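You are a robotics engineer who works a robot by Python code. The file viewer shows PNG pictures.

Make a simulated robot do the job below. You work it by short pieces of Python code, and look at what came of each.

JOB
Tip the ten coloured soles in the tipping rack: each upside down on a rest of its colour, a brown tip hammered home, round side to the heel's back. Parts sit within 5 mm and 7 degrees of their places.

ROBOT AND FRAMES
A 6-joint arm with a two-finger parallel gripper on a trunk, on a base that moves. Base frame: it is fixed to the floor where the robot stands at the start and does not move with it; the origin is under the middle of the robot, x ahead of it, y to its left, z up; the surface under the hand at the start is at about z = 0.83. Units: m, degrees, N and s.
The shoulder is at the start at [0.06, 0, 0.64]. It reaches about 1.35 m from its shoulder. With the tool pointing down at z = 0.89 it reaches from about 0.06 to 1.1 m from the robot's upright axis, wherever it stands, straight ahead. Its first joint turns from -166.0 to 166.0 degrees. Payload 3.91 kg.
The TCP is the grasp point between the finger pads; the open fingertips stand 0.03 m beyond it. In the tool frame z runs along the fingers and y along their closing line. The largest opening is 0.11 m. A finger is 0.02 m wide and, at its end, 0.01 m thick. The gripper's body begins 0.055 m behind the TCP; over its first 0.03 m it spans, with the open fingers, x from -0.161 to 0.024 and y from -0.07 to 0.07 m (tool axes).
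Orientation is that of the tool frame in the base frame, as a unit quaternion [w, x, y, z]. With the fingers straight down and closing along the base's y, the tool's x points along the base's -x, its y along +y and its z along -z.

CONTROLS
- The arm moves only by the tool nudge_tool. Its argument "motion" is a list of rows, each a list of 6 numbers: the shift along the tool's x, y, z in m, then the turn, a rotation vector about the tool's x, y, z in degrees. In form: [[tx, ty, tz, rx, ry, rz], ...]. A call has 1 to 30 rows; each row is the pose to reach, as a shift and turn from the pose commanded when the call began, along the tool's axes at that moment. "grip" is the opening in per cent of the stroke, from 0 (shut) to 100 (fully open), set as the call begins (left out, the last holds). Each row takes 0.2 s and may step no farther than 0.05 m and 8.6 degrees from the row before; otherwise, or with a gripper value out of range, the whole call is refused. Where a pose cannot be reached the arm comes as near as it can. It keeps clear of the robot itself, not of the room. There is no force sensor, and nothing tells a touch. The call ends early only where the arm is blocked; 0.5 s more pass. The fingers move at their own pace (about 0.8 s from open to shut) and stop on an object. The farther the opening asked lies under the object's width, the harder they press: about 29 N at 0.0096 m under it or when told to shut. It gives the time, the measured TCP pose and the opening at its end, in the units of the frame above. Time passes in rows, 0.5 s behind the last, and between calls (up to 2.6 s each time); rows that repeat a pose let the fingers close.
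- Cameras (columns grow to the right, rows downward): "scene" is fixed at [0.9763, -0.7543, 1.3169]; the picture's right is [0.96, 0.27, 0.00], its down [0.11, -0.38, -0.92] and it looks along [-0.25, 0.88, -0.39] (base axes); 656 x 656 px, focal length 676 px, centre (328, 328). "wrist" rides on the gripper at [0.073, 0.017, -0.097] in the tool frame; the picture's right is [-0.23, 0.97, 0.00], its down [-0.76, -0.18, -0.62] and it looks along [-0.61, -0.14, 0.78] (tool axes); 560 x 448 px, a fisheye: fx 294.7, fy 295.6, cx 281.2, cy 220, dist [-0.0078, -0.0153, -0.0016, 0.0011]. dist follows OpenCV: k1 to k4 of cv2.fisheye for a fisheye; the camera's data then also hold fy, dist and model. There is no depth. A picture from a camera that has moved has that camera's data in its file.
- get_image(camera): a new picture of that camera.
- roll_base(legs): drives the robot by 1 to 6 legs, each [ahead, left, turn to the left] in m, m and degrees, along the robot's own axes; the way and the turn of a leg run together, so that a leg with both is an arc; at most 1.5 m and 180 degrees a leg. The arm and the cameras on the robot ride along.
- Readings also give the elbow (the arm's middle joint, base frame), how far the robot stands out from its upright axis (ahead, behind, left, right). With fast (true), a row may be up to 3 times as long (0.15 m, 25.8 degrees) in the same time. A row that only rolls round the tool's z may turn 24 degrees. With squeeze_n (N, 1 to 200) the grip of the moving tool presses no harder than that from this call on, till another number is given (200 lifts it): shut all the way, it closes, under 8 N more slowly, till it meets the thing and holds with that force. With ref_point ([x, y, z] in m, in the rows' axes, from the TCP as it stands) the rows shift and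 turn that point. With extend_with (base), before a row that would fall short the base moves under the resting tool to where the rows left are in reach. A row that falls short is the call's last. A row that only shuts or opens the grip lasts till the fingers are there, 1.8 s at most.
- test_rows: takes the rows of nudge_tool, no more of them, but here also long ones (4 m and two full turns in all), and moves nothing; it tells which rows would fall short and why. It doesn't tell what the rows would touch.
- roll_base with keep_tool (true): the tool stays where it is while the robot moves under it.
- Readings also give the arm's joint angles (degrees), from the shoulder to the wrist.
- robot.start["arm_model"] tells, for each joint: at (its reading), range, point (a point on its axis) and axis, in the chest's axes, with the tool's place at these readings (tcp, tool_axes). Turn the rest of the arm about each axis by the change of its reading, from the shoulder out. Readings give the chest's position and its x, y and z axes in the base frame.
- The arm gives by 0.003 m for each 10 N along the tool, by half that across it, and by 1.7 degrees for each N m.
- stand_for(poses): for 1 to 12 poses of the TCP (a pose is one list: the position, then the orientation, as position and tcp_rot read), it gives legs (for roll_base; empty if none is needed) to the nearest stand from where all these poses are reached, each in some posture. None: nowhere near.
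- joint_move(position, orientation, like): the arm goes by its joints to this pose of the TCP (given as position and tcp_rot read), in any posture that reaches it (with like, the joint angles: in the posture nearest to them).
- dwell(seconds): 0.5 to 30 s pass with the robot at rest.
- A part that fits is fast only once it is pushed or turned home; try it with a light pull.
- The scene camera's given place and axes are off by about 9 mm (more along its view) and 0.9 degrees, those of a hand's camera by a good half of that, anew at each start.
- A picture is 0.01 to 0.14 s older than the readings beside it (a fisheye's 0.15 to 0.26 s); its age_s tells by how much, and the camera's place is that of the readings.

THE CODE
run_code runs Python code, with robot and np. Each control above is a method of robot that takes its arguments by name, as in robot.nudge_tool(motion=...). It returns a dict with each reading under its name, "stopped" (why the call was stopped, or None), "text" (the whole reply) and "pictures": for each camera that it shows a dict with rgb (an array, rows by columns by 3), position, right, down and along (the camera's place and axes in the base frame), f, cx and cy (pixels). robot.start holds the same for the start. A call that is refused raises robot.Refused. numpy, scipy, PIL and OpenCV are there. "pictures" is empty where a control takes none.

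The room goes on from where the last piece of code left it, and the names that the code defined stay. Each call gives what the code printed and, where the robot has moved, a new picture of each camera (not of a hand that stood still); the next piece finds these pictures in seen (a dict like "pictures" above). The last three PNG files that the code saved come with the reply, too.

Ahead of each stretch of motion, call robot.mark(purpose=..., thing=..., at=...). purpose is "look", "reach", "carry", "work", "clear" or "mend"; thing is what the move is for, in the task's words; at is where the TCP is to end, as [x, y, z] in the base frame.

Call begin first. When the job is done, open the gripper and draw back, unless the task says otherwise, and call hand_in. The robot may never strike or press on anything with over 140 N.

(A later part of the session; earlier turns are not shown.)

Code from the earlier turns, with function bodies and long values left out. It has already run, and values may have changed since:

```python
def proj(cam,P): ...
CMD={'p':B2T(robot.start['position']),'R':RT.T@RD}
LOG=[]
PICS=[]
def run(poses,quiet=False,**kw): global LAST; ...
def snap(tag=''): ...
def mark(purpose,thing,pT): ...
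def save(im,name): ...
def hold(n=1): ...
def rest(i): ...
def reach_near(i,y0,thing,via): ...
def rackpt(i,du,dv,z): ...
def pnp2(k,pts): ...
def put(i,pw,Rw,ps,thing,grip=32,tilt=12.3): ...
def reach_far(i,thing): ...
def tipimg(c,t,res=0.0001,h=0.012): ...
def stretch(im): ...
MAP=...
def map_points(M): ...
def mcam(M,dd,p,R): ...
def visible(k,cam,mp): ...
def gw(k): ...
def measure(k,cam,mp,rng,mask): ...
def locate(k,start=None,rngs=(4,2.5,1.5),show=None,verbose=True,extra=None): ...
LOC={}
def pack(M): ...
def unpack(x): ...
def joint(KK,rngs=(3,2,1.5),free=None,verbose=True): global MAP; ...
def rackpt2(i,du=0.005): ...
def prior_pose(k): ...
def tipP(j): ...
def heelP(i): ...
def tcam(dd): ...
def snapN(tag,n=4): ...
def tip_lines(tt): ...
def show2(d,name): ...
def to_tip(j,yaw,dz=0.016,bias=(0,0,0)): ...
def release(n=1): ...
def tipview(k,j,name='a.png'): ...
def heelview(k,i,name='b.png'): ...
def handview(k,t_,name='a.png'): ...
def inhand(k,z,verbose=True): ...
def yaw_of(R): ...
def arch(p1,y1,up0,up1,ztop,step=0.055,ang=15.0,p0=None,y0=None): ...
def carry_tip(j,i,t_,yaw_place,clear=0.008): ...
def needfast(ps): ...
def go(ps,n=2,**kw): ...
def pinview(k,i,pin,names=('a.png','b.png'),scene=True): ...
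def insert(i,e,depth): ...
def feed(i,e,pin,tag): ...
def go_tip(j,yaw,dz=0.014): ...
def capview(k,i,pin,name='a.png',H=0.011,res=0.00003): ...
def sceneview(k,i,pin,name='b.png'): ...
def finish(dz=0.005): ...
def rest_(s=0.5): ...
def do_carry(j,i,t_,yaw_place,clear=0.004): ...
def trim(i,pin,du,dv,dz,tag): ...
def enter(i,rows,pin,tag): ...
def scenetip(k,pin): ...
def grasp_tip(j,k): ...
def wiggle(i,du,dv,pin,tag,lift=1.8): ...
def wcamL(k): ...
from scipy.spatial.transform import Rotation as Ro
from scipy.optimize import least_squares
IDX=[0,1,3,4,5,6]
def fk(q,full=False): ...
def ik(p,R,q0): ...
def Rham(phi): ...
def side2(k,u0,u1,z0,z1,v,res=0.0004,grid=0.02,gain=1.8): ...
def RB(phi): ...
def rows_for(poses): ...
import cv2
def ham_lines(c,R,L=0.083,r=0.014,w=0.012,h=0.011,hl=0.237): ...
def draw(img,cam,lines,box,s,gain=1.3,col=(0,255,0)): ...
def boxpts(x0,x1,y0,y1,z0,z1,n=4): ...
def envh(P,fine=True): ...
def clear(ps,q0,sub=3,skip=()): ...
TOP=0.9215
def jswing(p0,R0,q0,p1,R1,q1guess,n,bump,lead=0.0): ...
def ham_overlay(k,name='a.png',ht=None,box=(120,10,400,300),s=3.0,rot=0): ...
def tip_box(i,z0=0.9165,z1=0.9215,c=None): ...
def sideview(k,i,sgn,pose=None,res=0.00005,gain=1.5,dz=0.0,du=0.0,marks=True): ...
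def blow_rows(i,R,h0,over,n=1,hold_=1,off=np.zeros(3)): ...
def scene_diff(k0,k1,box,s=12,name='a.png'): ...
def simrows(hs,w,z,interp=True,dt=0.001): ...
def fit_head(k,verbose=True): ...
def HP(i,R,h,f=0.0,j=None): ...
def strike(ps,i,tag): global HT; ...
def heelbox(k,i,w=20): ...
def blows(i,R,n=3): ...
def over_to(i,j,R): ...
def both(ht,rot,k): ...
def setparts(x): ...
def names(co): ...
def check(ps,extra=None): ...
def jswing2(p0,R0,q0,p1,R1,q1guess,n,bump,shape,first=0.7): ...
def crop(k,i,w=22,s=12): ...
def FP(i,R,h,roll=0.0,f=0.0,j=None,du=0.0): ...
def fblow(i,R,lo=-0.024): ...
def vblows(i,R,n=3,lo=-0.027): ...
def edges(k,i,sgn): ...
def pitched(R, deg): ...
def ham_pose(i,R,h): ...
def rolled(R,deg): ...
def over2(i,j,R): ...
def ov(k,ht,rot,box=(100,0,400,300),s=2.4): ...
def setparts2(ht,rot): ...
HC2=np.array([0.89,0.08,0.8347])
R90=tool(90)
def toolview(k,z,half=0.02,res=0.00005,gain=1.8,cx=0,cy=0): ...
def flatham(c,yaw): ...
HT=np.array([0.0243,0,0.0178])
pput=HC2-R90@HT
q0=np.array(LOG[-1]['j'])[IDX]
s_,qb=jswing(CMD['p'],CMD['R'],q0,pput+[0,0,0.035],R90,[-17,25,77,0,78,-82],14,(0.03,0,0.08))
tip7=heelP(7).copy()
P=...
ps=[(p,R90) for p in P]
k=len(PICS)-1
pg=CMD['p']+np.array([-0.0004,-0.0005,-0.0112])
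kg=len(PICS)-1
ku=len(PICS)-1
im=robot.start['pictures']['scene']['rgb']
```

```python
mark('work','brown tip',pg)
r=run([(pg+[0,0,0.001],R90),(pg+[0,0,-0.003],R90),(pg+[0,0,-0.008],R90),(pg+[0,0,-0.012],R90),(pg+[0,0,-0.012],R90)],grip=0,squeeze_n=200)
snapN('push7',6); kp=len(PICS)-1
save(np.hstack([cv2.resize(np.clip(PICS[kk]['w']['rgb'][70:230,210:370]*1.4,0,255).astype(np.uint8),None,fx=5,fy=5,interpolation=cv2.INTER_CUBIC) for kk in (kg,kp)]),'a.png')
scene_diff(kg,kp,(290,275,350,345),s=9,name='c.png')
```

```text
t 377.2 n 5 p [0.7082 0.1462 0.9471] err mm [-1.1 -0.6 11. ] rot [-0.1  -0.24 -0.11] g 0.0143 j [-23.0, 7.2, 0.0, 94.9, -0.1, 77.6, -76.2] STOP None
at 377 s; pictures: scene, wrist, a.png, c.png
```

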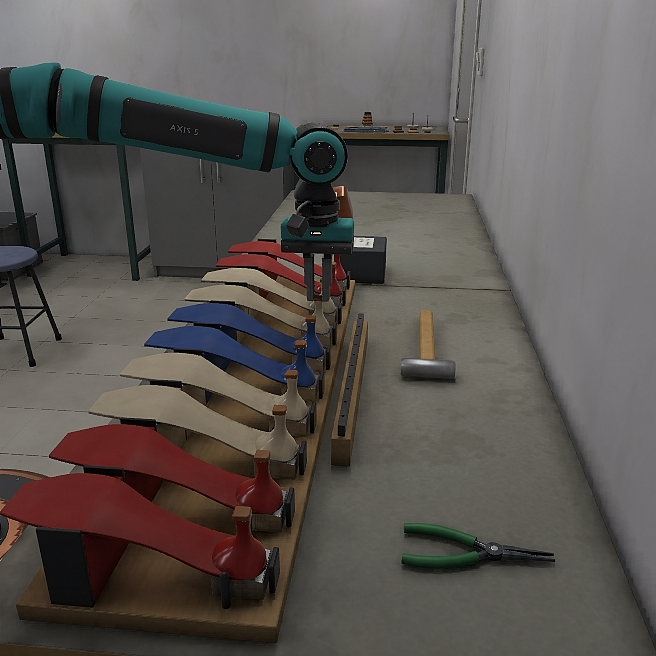

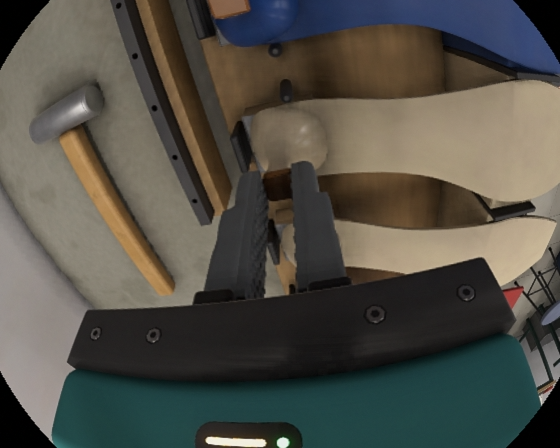

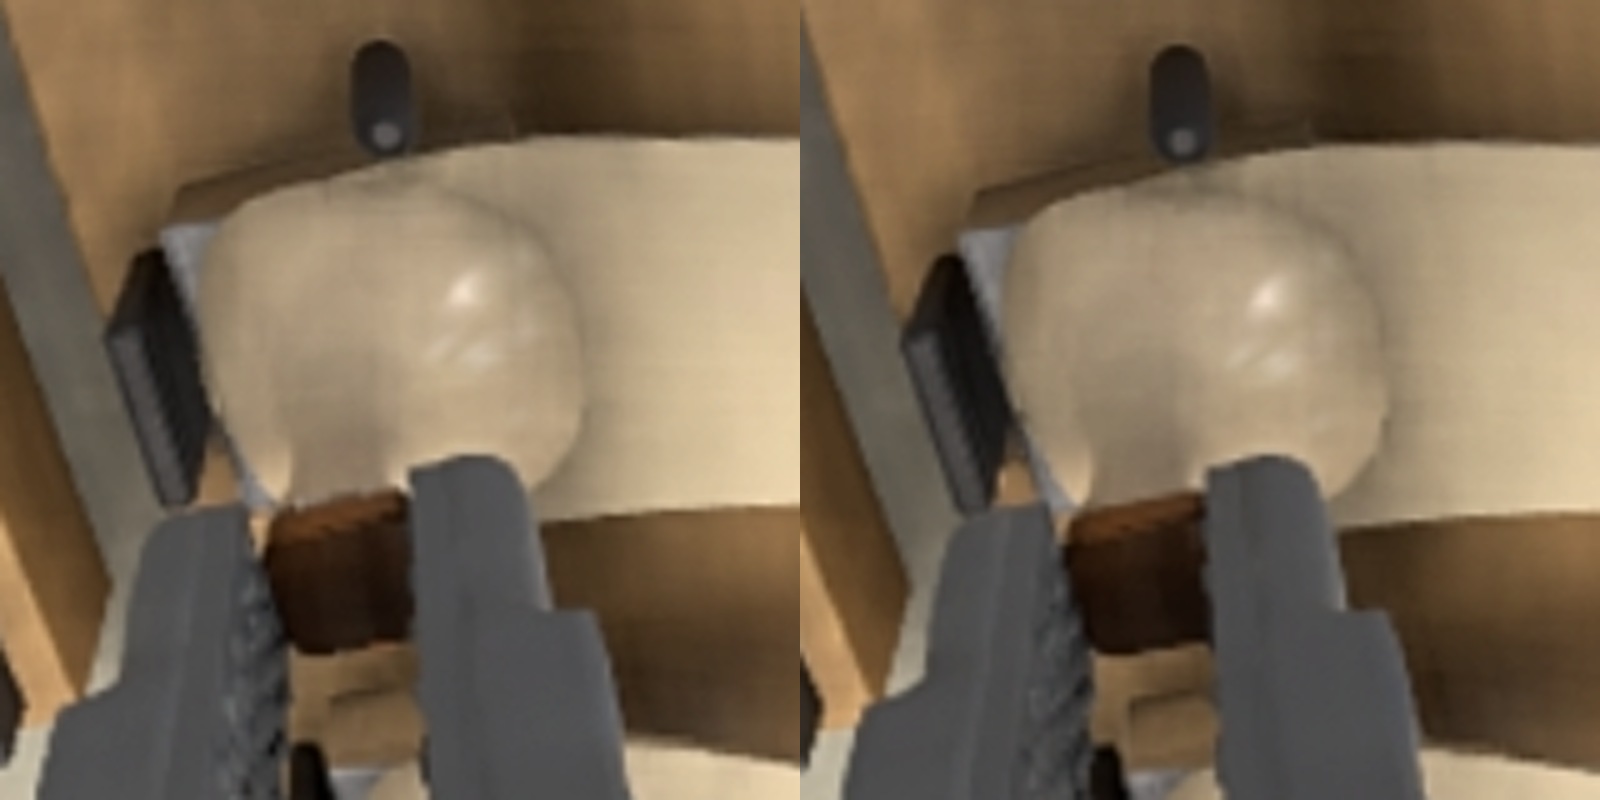

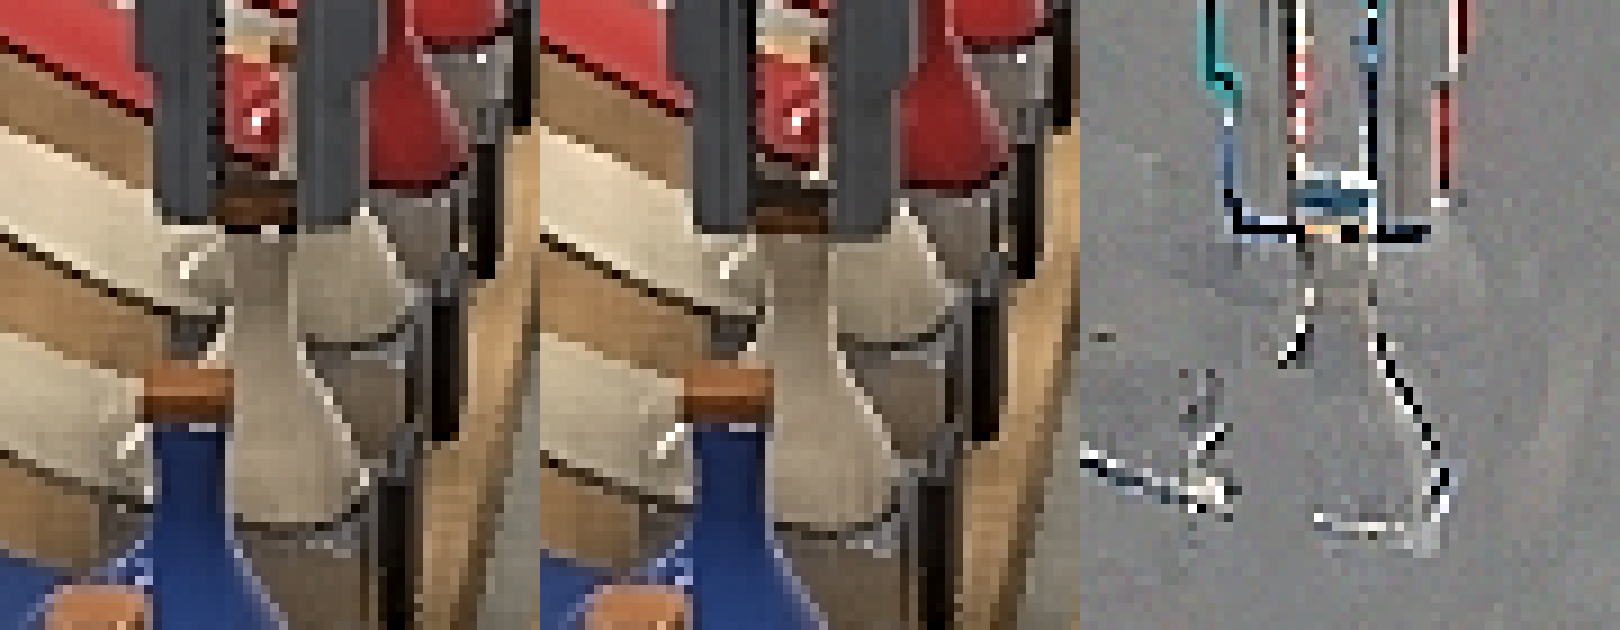

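```python
mark('work','brown tip',pg+[0,0,0.003])
r=run([(pg+[0,0,dz],R90) for dz in (-0.017,-0.017,-0.009,-0.002,0.003,0.003)])
snapN('pull7u3',8); ku=len(PICS)-1
save(np.hstack([cv2.resize(np.clip(PICS[kk]['w']['rgb'][70:230,210:370]*1.4,0,255).astype(np.uint8),None,fx=5,fy=5,interpolation=cv2.INTER_CUBIC) for kk in (kp,ku)]),'a.png')
scene_diff(kp,ku,(290,275,350,345),s=9,name='c.png')
```

```text
t 378.7 n 6 p [0.7104 0.1459 0.952 ] err mm [ 1.2 -0.8  0.9] rot [-0.24  0.1  -0.43] g 0.0142 j [-22.9, 7.3, 0.0, 94.2, -0.2, 78.5, -76.2] STOP None
at 379 s; pictures: scene, wrist, a.png, c.png
```

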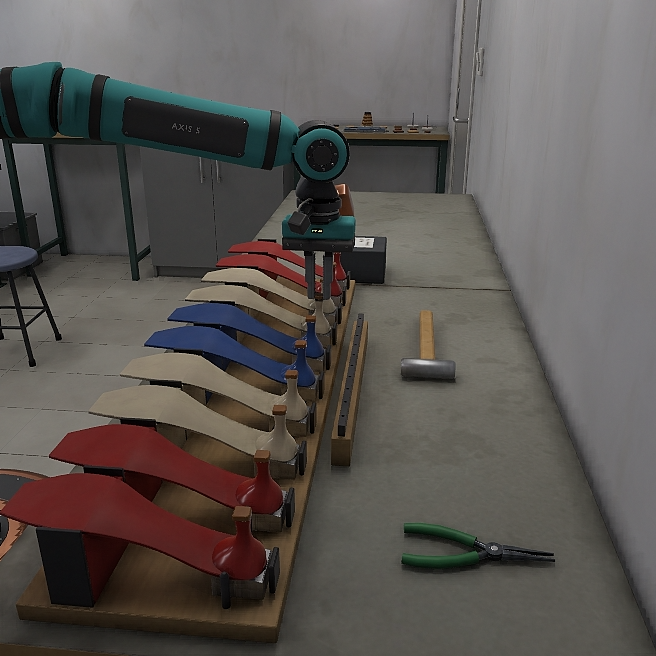

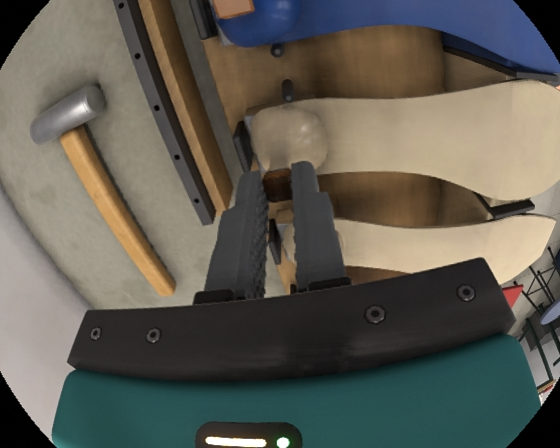

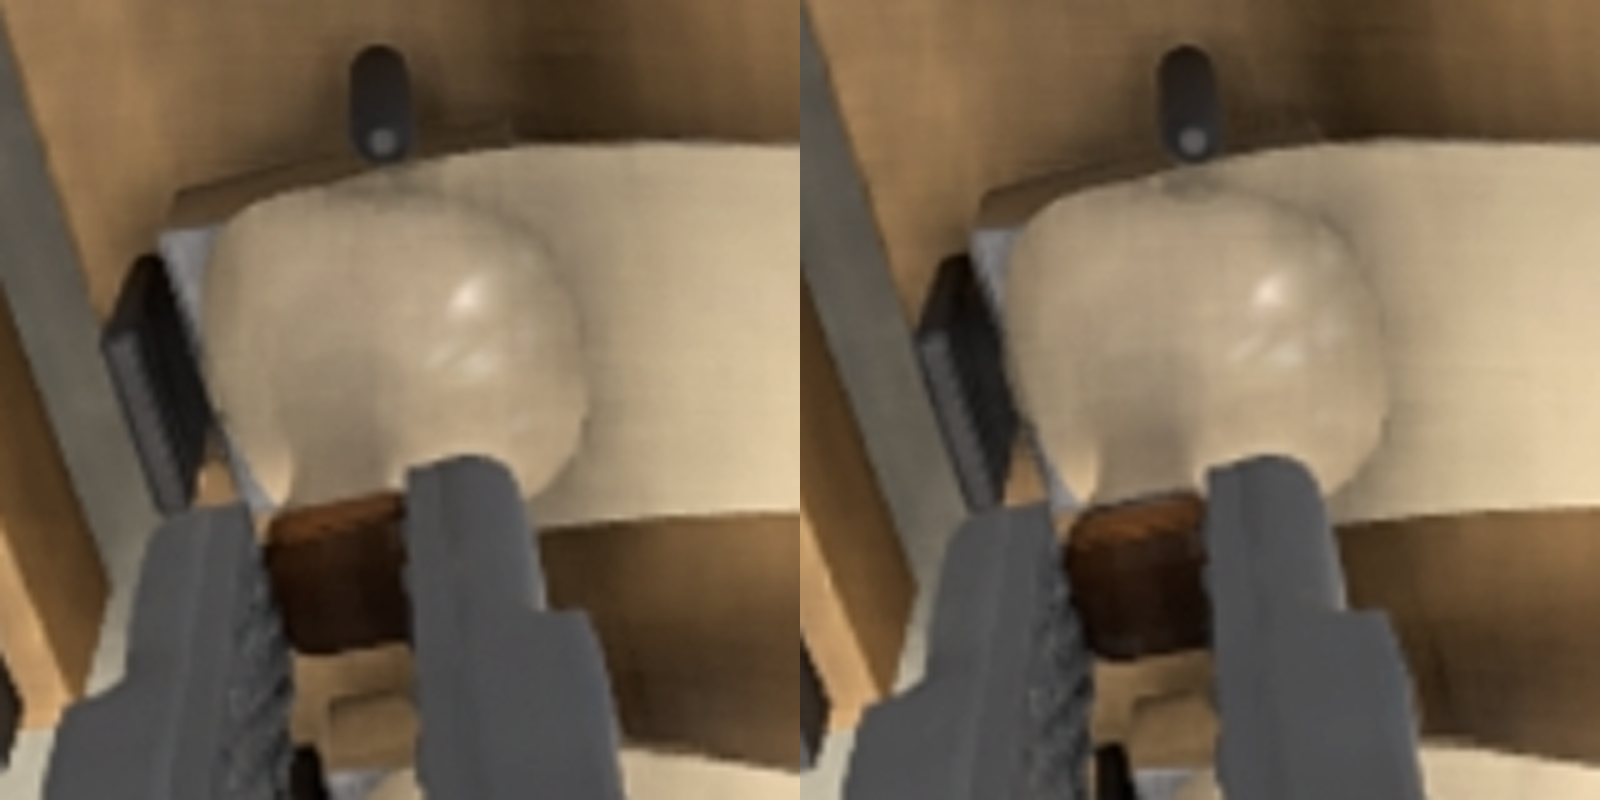

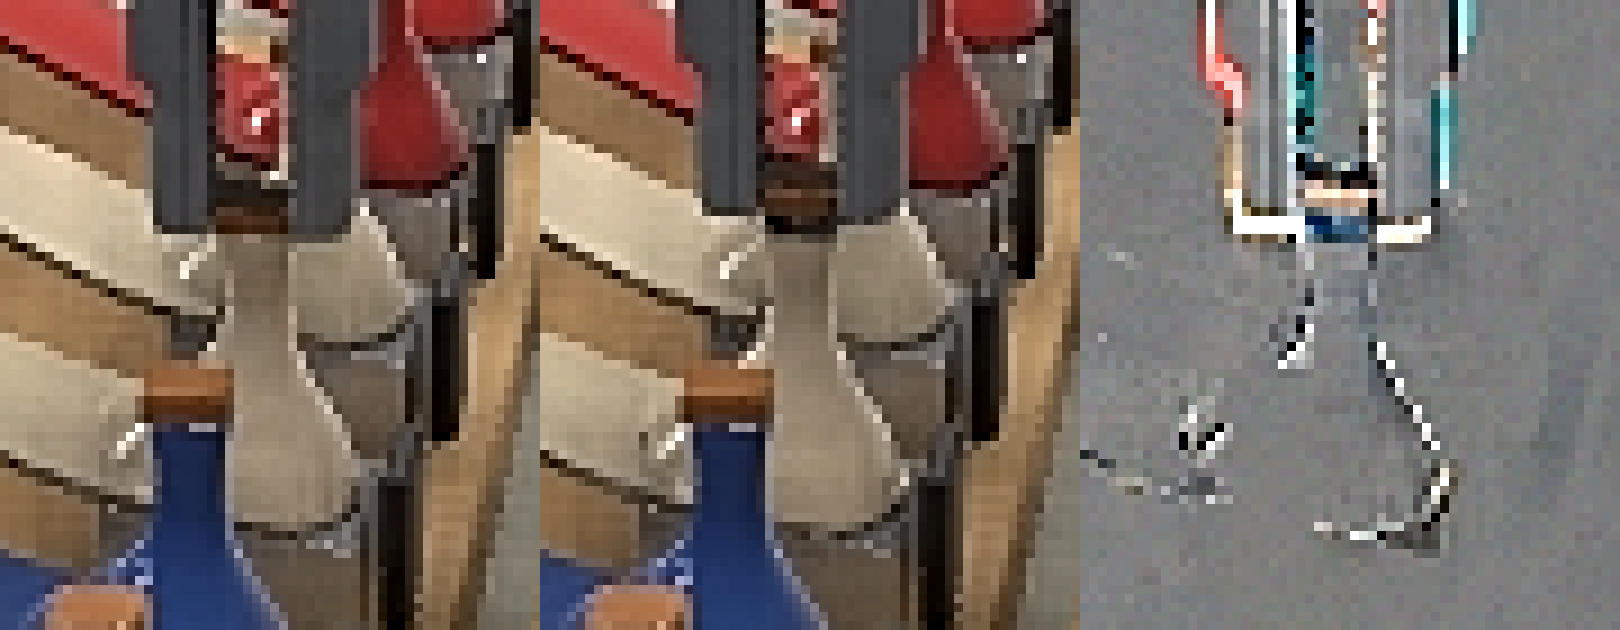

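```python
mark('work','brown tip',pg)
r=run([(pg+[0,0,0.0],R90),(pg+[0,0,-0.002],R90)])
mark('clear','brown tip',pg+[0,0,0.02])
r=run(hold(1),grip=22)
pH=np.array([HC2[0]+0.0005,HC2[1]-0.001+0.058,0.8545])
P=[pg+[0,0,0.006],pg+[0.002,0,0.018],pg+[0.02,-0.001,0.028],pg+[0.06,-0.003,0.030],pg+[0.105,-0.005,0.021],pH+[-0.034,0.002,0.092],pH+[-0.008,0.0,0.060],pH+[0,0,0.036],pH+[0,0,0.024]]
ps=[(p,R90) for p in P]
mark('reach','hammer',pH)
r=go(ps,1,grip=42)
snapN('ham4a',4); k=len(PICS)-1; LOC[k]=prior_pose(k)
save(toolview(k,LOC[k][0][2]-0.8347,half=0.05,res=0.0001,gain=1.4,cx=0.03),'a.png')
scene_diff(130,k,(290,285,350,370),s=8,name='c.png')
```

```text
t 379.4 n 2 p [0.7095 0.1465 0.9465] err mm [ 0.3 -0.3  0.4] rot [-0.16  0.01 -0.43] g 0.0142 j [-22.9, 7.2, 0.0, 94.7, -0.2, 77.9, -76.2] STOP None
t 380.1 n 1 p [0.7105 0.1464 0.9447] err mm [ 1.3 -0.4 -1.4] rot [-0.24  0.1  -0.43] g 0.0239 j [-22.9, 7.3, 0.0, 94.8, -0.2, 77.9, -76.2] STOP None
t 382.2 n 10 p [0.8878 0.1364 0.8782] err mm [-2.7 -0.6 -0.3] rot [-0.31  0.19 -0.43] g 0.0458 j [-19.4, 25.0, 0.0, 77.3, -0.3, 77.7, -79.7] STOP None
at 382 s; pictures: scene, wrist, a.png, c.png
```

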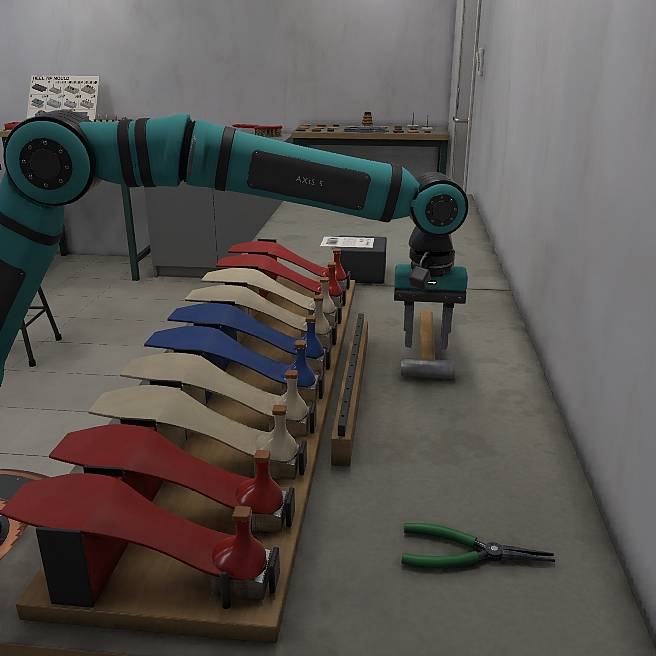

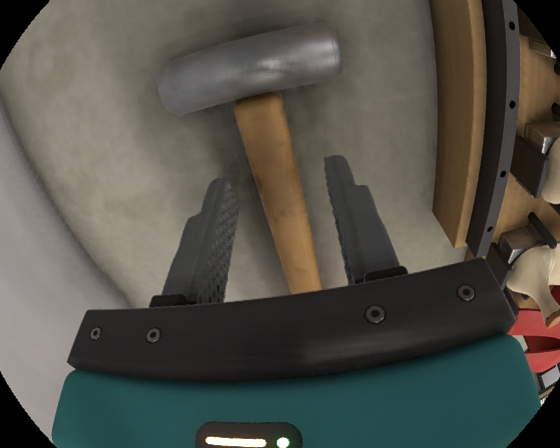

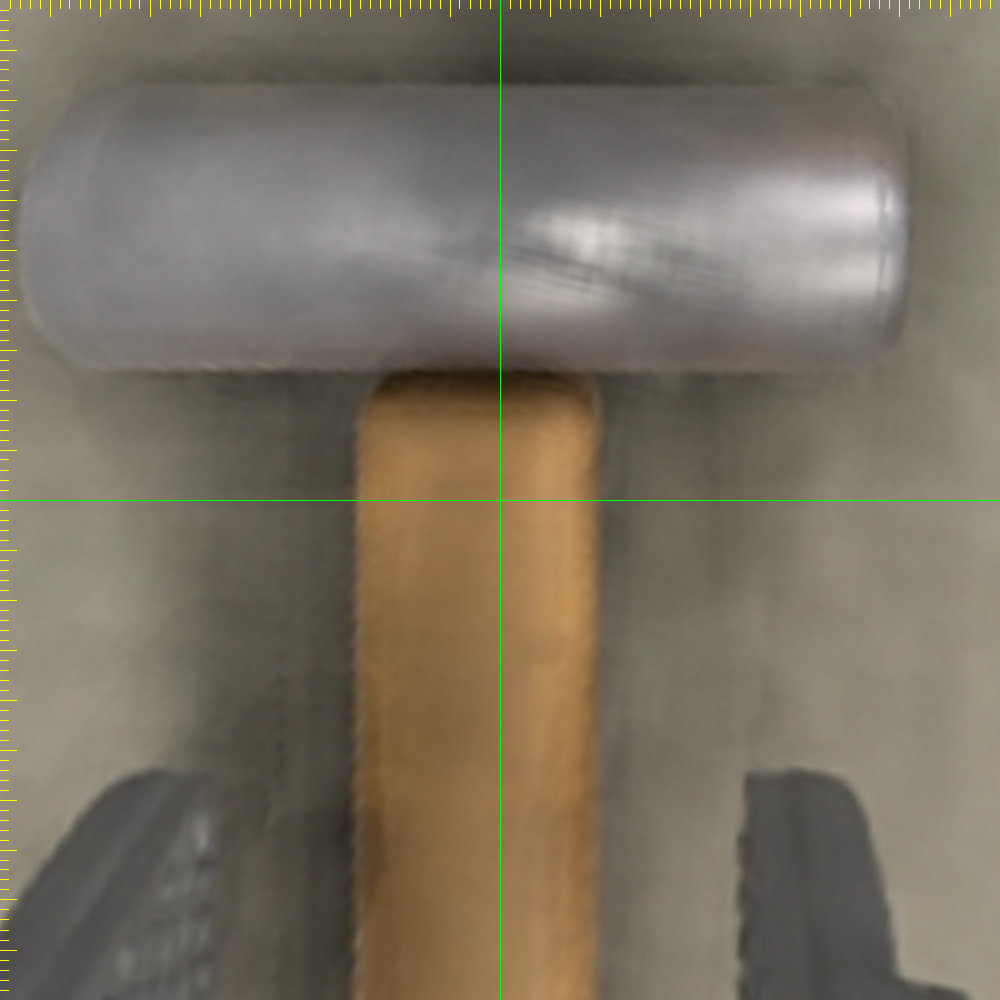

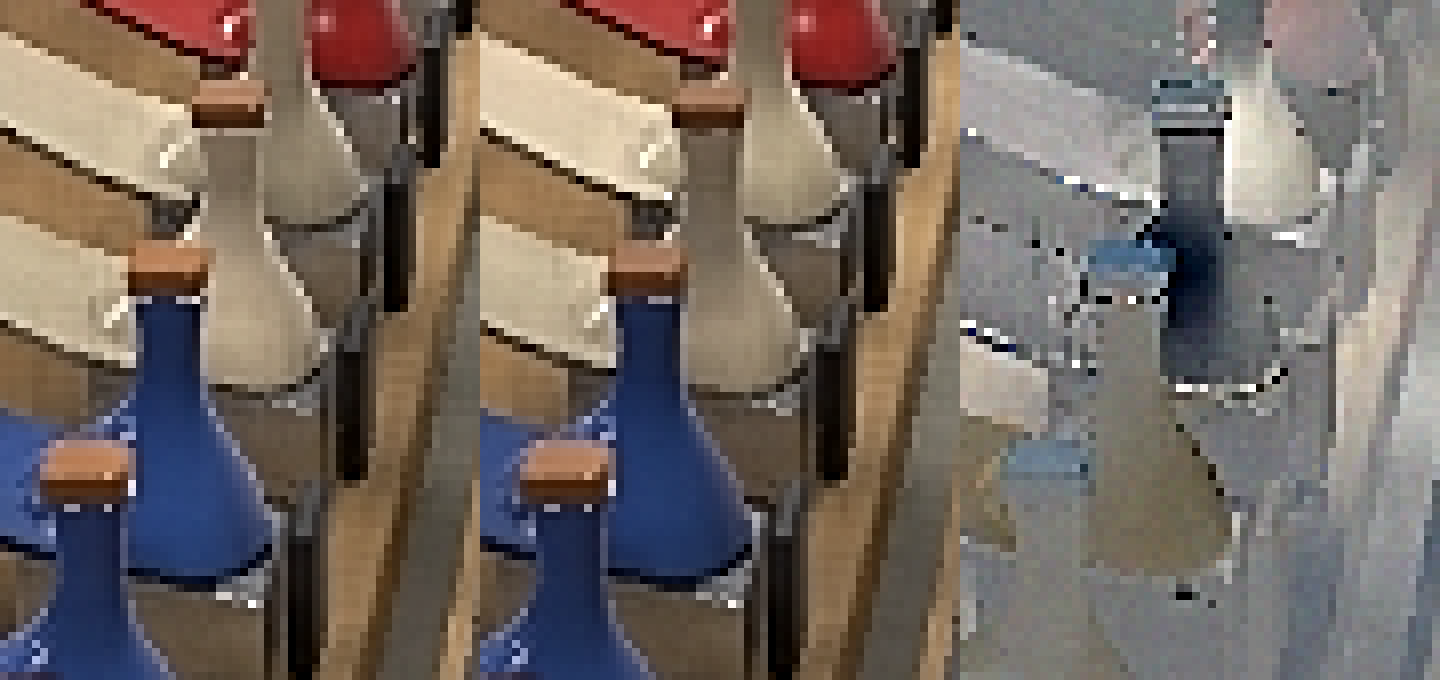

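```python
pH=np.array([CMD['p'][0]+0.0003,CMD['p'][1],0.8545])
mark('reach','hammer',pH)
r=run([(pH+[0,0,dz],R90) for dz in (0.012,0.003,0.0)])
r=run(hold(1),grip=0)
snapN('ham4g',4); k=len(PICS)-1; LOC[k]=prior_pose(k)
HT=np.array([fit_head(k)+0.0129,0,LOC[k][0][2]-0.8347]); print(HT); setparts2(HT,0)
save(ov(k,HT,0,box=(100,0,400,300),s=3),'b.png')
DU=0.001
RAP=rolled(pitched(Rham(14),3.0),2.0)
q0=np.array(LOG[-1]['j'])[IDX]
p_start=CMD['p'].copy()
upn=[(p_start+np.array(d),R90) for d in ([0,0,0.006],[0,0,0.022],[0,0,0.045])]
s_,qb=jswing(upn[-1][0],R90,q0,ham_pose(7,RAP,0.04),RAP,[-6,19,95,79,105,-25],14,(0.03,0,0.085))
ps=upn+s_[1:-1]+[HP(7,RAP,0.032),HP(7,RAP,0.016),HP(7,RAP,0.010)]
sv=dict(CMD); CMD['p'],CMD['R']=ps[3]; Q=clear(ps[4:-3],q0); CMD['p'],CMD['R']=ps[-1]; _=clear([HP(7,RAP,-0.026)],Q[-1],skip=('head',)); CMD.update(sv)
print(np.round([np.linalg.norm(b[0]-a[0]) for a,b in zip([(CMD['p'],)]+ps[:-1],ps)],3))
ok=abs(HT[0]-0.0575)<0.003 and abs(HT[2]-0.0187)<0.003
if ok:
    mark('carry','hammer',ps[-1][0])
    r=go(ps,1); rest_()
    snapN('A7a',6); k=len(PICS)-1; LOC[k]=prior_pose(k)
    save(sideview(k,7,-1),'a.png')
```

```text
t 383.2 n 3 p [0.8901 0.1365 0.8543] err mm [-0.7 -0.5 -0.2] rot [-0.31  0.19 -0.43] g 0.0458 j [-19.4, 25.6, 0.0, 78.8, -0.2, 75.6, -79.7] STOP None
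t 383.9 n 1 p [0.8902 0.1363 0.8546] err mm [-0.6 -0.7  0.1] rot [-0.31  0.19 -0.43] g 0.0236 j [-19.4, 25.6, 0.0, 78.7, -0.3, 75.6, -79.7] STOP None
[0.0589 0.     0.0204]
{'head': (36, 161), 'handle': (62, 109), 'fingers': (69, 159), 'palm': (76, 123), 'cam': (108, 190), 'box': (140, 51), 'wrist': (103, 114), 'forearm': (101, 179)}
q min [-17.  19.  70.  12.  89. -71.] max [ -6.  26.  92.  79. 104. -27.] max step [ 2.   1.   7.8 12.2 13.2  8.9]
{'handle': (2, 133), 'fingers': (31, 281), 'palm': (8, 235), 'cam': (39, 328), 'box': (70, 108), 'wrist': (30, 197), 'forearm': (38, 255)}
q min [ -6.  21.  97.  79. 104. -33.] max [ -6.  21.  97.  79. 104. -33.] max step [0.3 2.1 5.  0.3 0.8 6.1]
[0.006 0.016 0.023 0.019 0.021 0.022 0.021 0.019 0.017 0.014 0.013 0.012 0.013 0.014 0.01  0.011 0.016 0.006]
t 388.3 n 19 p [0.7711 0.1432 0.9767] err mm [ 0.3 -0.3  1.2] rot [-0.14  0.13 -0.07] g 0.0236 j [-5.9, 19.6, 0.0, 95.5, 79.5, 104.3, -29.1] STOP None
t 388.8 err [ 0.1 -0.5  1.2] [-5.9, 19.6, 0.0, 95.6, 79.7, 104.2, -29.1]
at 389 s; pictures: scene, wrist, b.png, a.png
```

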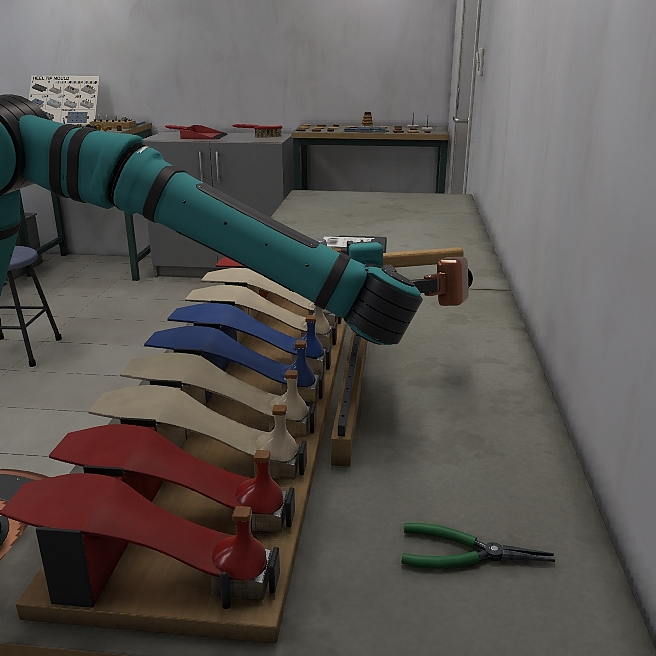

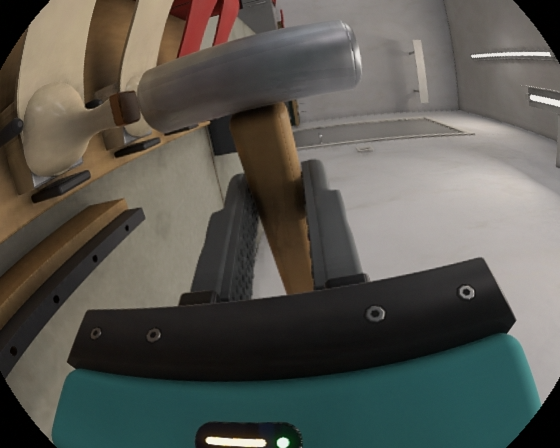

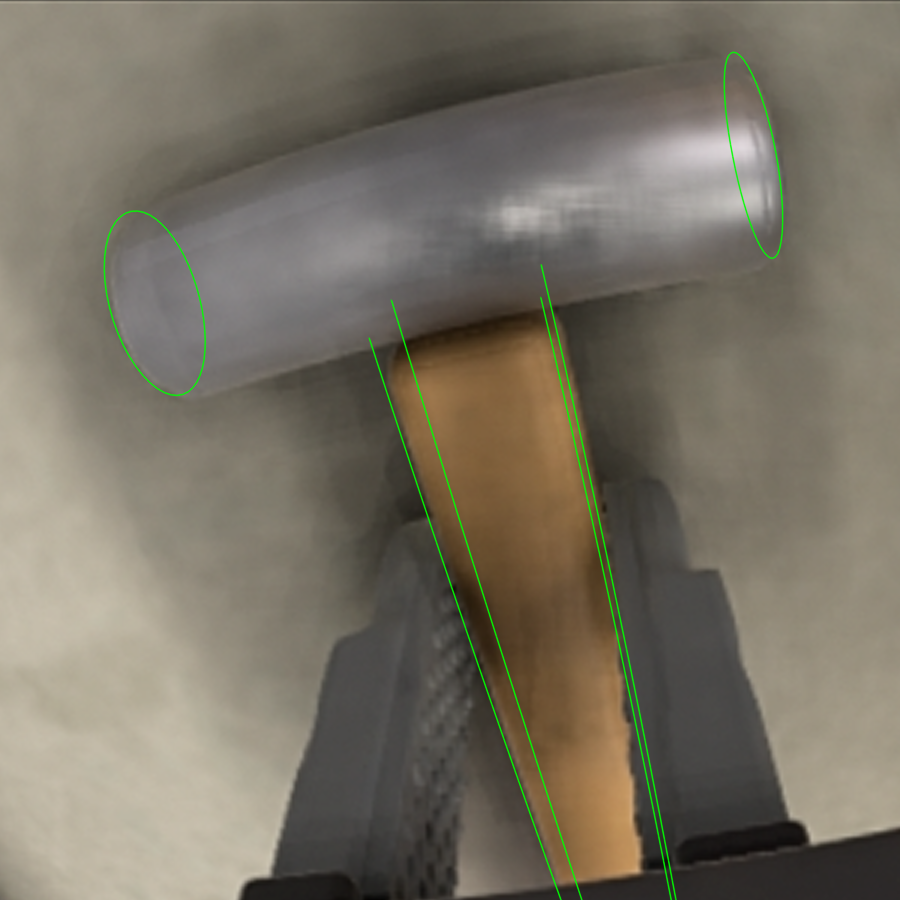

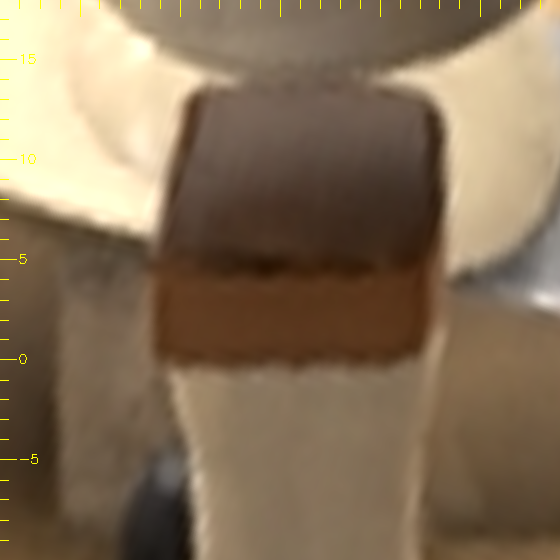

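```python
HT=np.array([0.0578,0,0.0204])
ptop=CMD['p']+[0,0,0.1495]
mark('work','brown tip',ham_pose(7,RAP,0))
t0=LOG[-1]['t']
r=run([(ptop,RAP)],fast=True); print('dur',r['time_s']-t0, list(r['pictures'].keys()))
S1=[snap('r%d'%i) for i in range(4)]; ks=list(range(len(PICS)-4,len(PICS)))
print([(d['w']['age_s'],d['s']['age_s']) for d in S1], S1[0]['wtext'][:200])
rest_()
snapN('rtop',4); kt=len(PICS)-1
save(np.hstack([PICS[ks[0]]['w']['rgb'],PICS[kt]['w']['rgb']]),'a.png')
scene_diff(ks[0],kt,(250,100,520,300),s=2,name='c.png')
for kk in ks+[kt]:
    try: L=locate(kk)
    except Exception as e: print(e)
```

```text
t 389.5 n 1 p [0.7723 0.1365 1.1235] err mm [ 1.6 -7.  -1.5] rot [ 0.1   0.22 -0.13] g 0.0236 j [-5.4, 16.5, 0.0, 84.4, 83.5, 106.8, -14.3] STOP None
dur 0.6999999999999886 []
[(0.212, 0.091), (0.212, 0.091), (0.212, 0.091), (0.212, 0.091)] taken
t 390.0 err [ 1.2 -6.5 -0.2] [-5.4, 16.4, 0.0, 84.4, 83.5, 106.8, -14.3]
159 r0 n 7 inl 4 true-cmd rot [-0.03  0.13 -0.03] mm [ 1.  -4.9 -1.6] sd [0.9 1.2 1.2] prior [ 0.7 -4.9 -1.9]
160 r1 n 6 inl 4 true-cmd rot [-0.03  0.14 -0.01] mm [ 1.  -4.9 -1.6] sd [0.9 1.2 1.3] prior [ 0.7 -4.9 -1.9]
161 r2 n 6 inl 4 true-cmd rot [-0.03  0.14 -0.  ] mm [ 1.  -4.9 -1.6] sd [0.9 1.2 1.3] prior [ 0.7 -4.9 -1.9]
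162 r3 n 6 inl 4 true-cmd rot [-0.03  0.14 -0.  ] mm [ 1.  -4.9 -1.6] sd [0.9 1.2 1.3] prior [ 0.7 -4.9 -1.9]
163 rtop n 25 inl 22 true-cmd rot [-0.04 -0.04  0.07] mm [-0.  -4.8 -1.6] sd [1.4 1.3 1.3] prior [ 1.2 -4.2 -1.1]
at 390 s; pictures: scene, wrist, a.png, c.png
```

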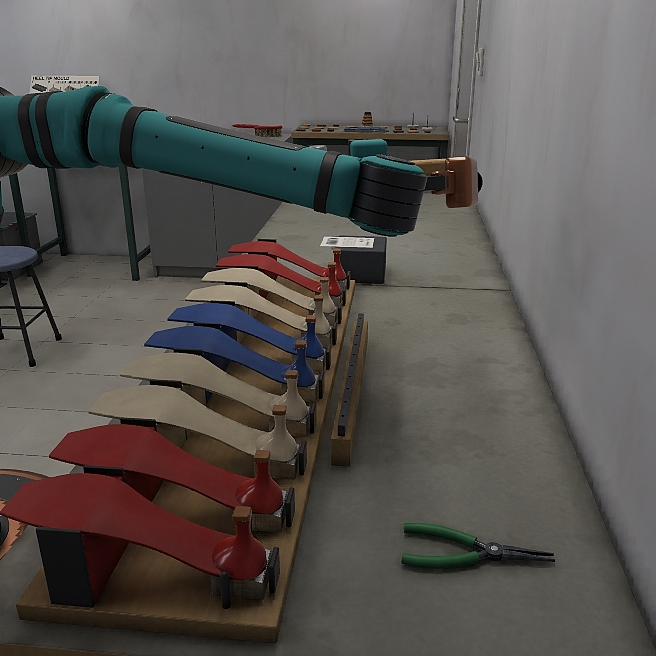

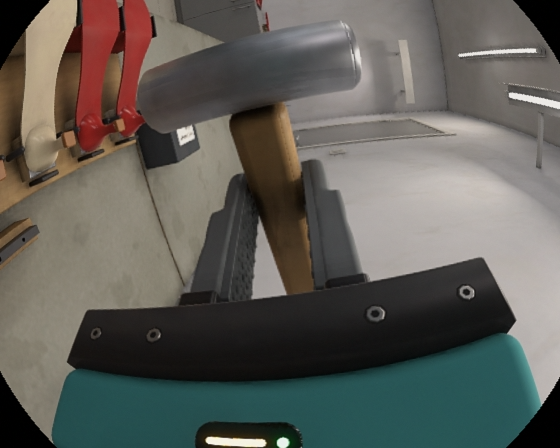

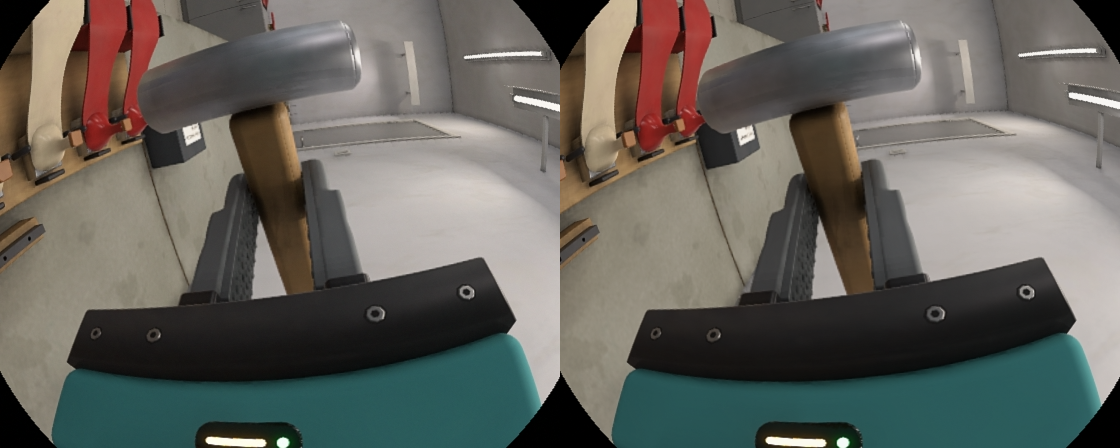

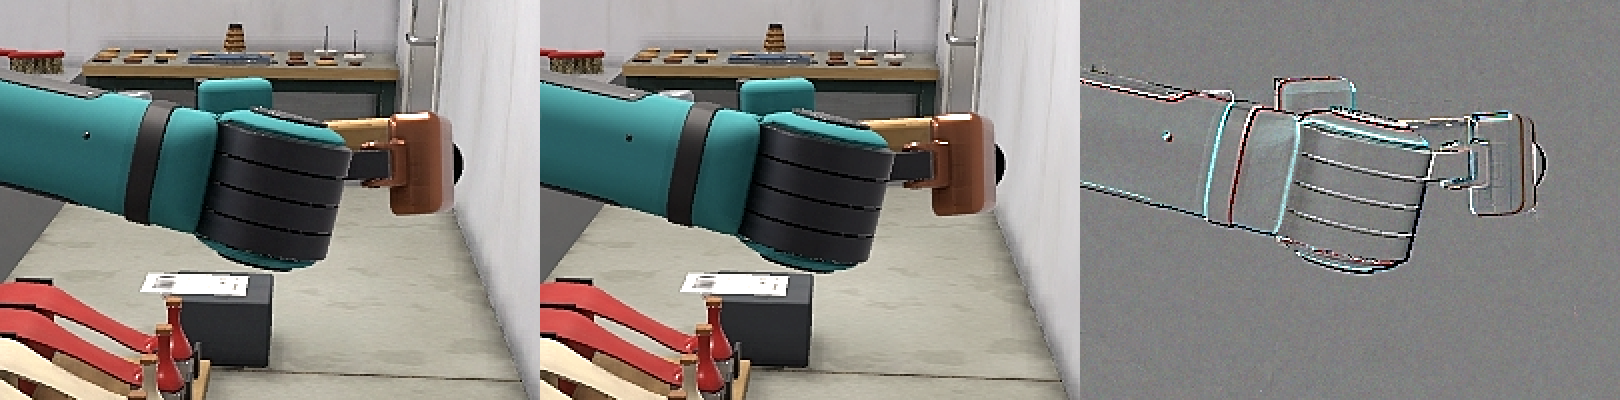

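```python
# residual of the lift in the stale wrist picture
a=PICS[ks[0]]; b=PICS[kt]
ga=cv2.cvtColor(a['w']['rgb'],cv2.COLOR_RGB2GRAY); gb=cv2.cvtColor(b['w']['rgb'],cv2.COLOR_RGB2GRAY)
pt,Rt=prior_pose(kt); wc=mcam(MAP,b,pt,Rt)
near=np.array([heelP(i)+d for i in (8,9) for d in ([0,0,0.004],[0.03,0,-0.045],[0,0,-0.04])]+[[0.777,0.2,0.875],[0.777,0.18,0.875],[0.77,0.53,0.885]])
qn=proj(wc,near).astype(np.float32)
qf=np.array([[405,42],[412,102],[470,57],[530,52],[338,153],[455,134],[410,121],[510,93],[540,165]],np.float32)
q=np.vstack([qn,qf]); q2,st,_=cv2.calcOpticalFlowPyrLK(gb,ga,q.reshape(-1,1,2),None,winSize=(15,15),maxLevel=2); q2=q2.reshape(-1,2)
print(np.round(q2-q,1))
K=np.array([[294.7,0,281.2],[0,295.6,220],[0,0,1]]); Dd=np.array([-0.0078,-0.0153,-0.0016,0.0011])
# far points: rays from the reference picture, put 2.5 m off
def ray(c,uv):
    s=least_squares(lambda x: proj(c,(pt+Rt@np.array([0.073,0.017,-0.097])+2.5*np.array([np.cos(x[1])*np.cos(x[0]),np.cos(x[1])*np.sin(x[0]),np.sin(x[1])]))[None])[0]-uv,[1.2,0.3]); x=s.x
    return pt+Rt@np.array([0.073,0.017,-0.097])+2.5*np.array([np.cos(x[1])*np.cos(x[0]),np.cos(x[1])*np.sin(x[0]),np.sin(x[1])])
W=np.vstack([near,[ray(wc,uv) for uv in qf]])
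def f(x): return (proj(mcam(MAP,b,pt+x[:3]*1e-3,Ro.from_rotvec(x[3:],degrees=True).as_matrix()@Rt),W)-q2).ravel()
s=least_squares(f,np.zeros(6),loss='soft_l1',f_scale=0.3); print('residual mm, deg',np.round(s.x,2),np.round(np.abs(s.fun).mean(),2))
cands={'now':[125.5,125.5,-24,-8,8,70],'V-30':[119.5,119.5,-30,0,30,90],'V-34':[115.5,115.5,-34,20,90],'V-38':[111.5,111.5,-38,50,130],'V-42':[107.5,107.5,-42,100,150],'2V-38':[261,261,111.5,-38,50,130]}
for n,hs in cands.items():
    print(n,[tuple(float(x) for x in simrows(hs,w,z)) for w,z in [(20,1),(20,0.85),(20,0.7),(25,0.8),(30,0.7),(50,1)]])
```

```text
[[ 7.  -0.7]
 [ 6.2 -1.1]
 [ 5.3 -0.3]
 [ 7.  -0.5]
 [ 6.5 -0.8]
 [ 6.8 -0.9]
 [ 5.9 -0.9]
 [ 5.8 -1. ]
 [ 6.5 -0.2]
 [ 5.6  1.6]
 [ 5.2  1.4]
 [ 7.3  2.1]
 [ 5.2  3. ]
 [ 4.9  1.1]
 [ 4.9  2.3]
 [ 5.2  1.7]
 [ 5.2  3.2]
 [ 4.4  3.6]]
residual mm, deg [-2.92 -0.01 -4.64 -0.95 -0.34  0.18] 0.19
now [(0.28, 11.0), (0.41, 16.0), (0.56, 22.0), (0.54, 19.0), (0.68, 23.0), (0.69, 19.0)]
V-30 [(0.32, 12.0), (0.47, 17.0), (0.62, 24.0), (0.62, 22.0), (0.74, 26.0), (0.75, 22.0)]
V-34 [(0.32, 9.0), (0.48, 15.0), (0.65, 23.0), (0.65, 21.0), (0.76, 27.0), (0.75, 24.0)]
V-38 [(0.31, 7.0), (0.51, 14.0), (0.67, 22.0), (0.69, 21.0), (0.76, 28.0), (0.75, 25.0)]
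V-42 [(0.29, 4.0), (0.53, 12.0), (0.7, 21.0), (0.73, 21.0), (0.77, 29.0), (0.75, 26.0)]
2V-38 [(0.3, 6.0), (0.52, 14.0), (0.67, 23.0), (0.69, 21.0), (0.75, 28.0), (0.75, 25.0)]
at 390 s; pictures: none, as the robot has not moved
```

```python
def sharp(i,R,n,lo=-0.036,first_hold=True):
    top=lo+0.1495; ps=[HP(i,R,top)]*(2 if first_hold else 1)
    for b in range(n):
        ps+=[HP(i,R,lo),HP(i,R,0.036),HP(i,R,top)]
        if b<n-1: ps+=[HP(i,R,top)]
    return ps
DU=0.004
ps=sharp(7,RAP,4)
t0=LOG[-1]['t']
k0,k,r=strike(ps,7,'A7b'); print('extra',round(r['time_s']-t0-0.5-0.2*len(ps),2))
save(np.hstack([ov(k,HT,0),ov(k,HT+[-0.001,0,0.003],-3)]),'a.png')
scene_diff(k0,k,(270,240,400,470),s=4,name='c.png')
```

```text
t 393.9 n 17 p [0.7757 0.1447 1.0723] err mm [ 3.   1.4 -6.7] rot [-0.14  0.04 -0.15] g 0.0236 j [-6.1, 17.4, 0.0, 88.4, 82.1, 105.5, -19.4] STOP None
None
head x 59.9
extra -0.0
at 394 s; pictures: scene, wrist, a.png, c.png
```

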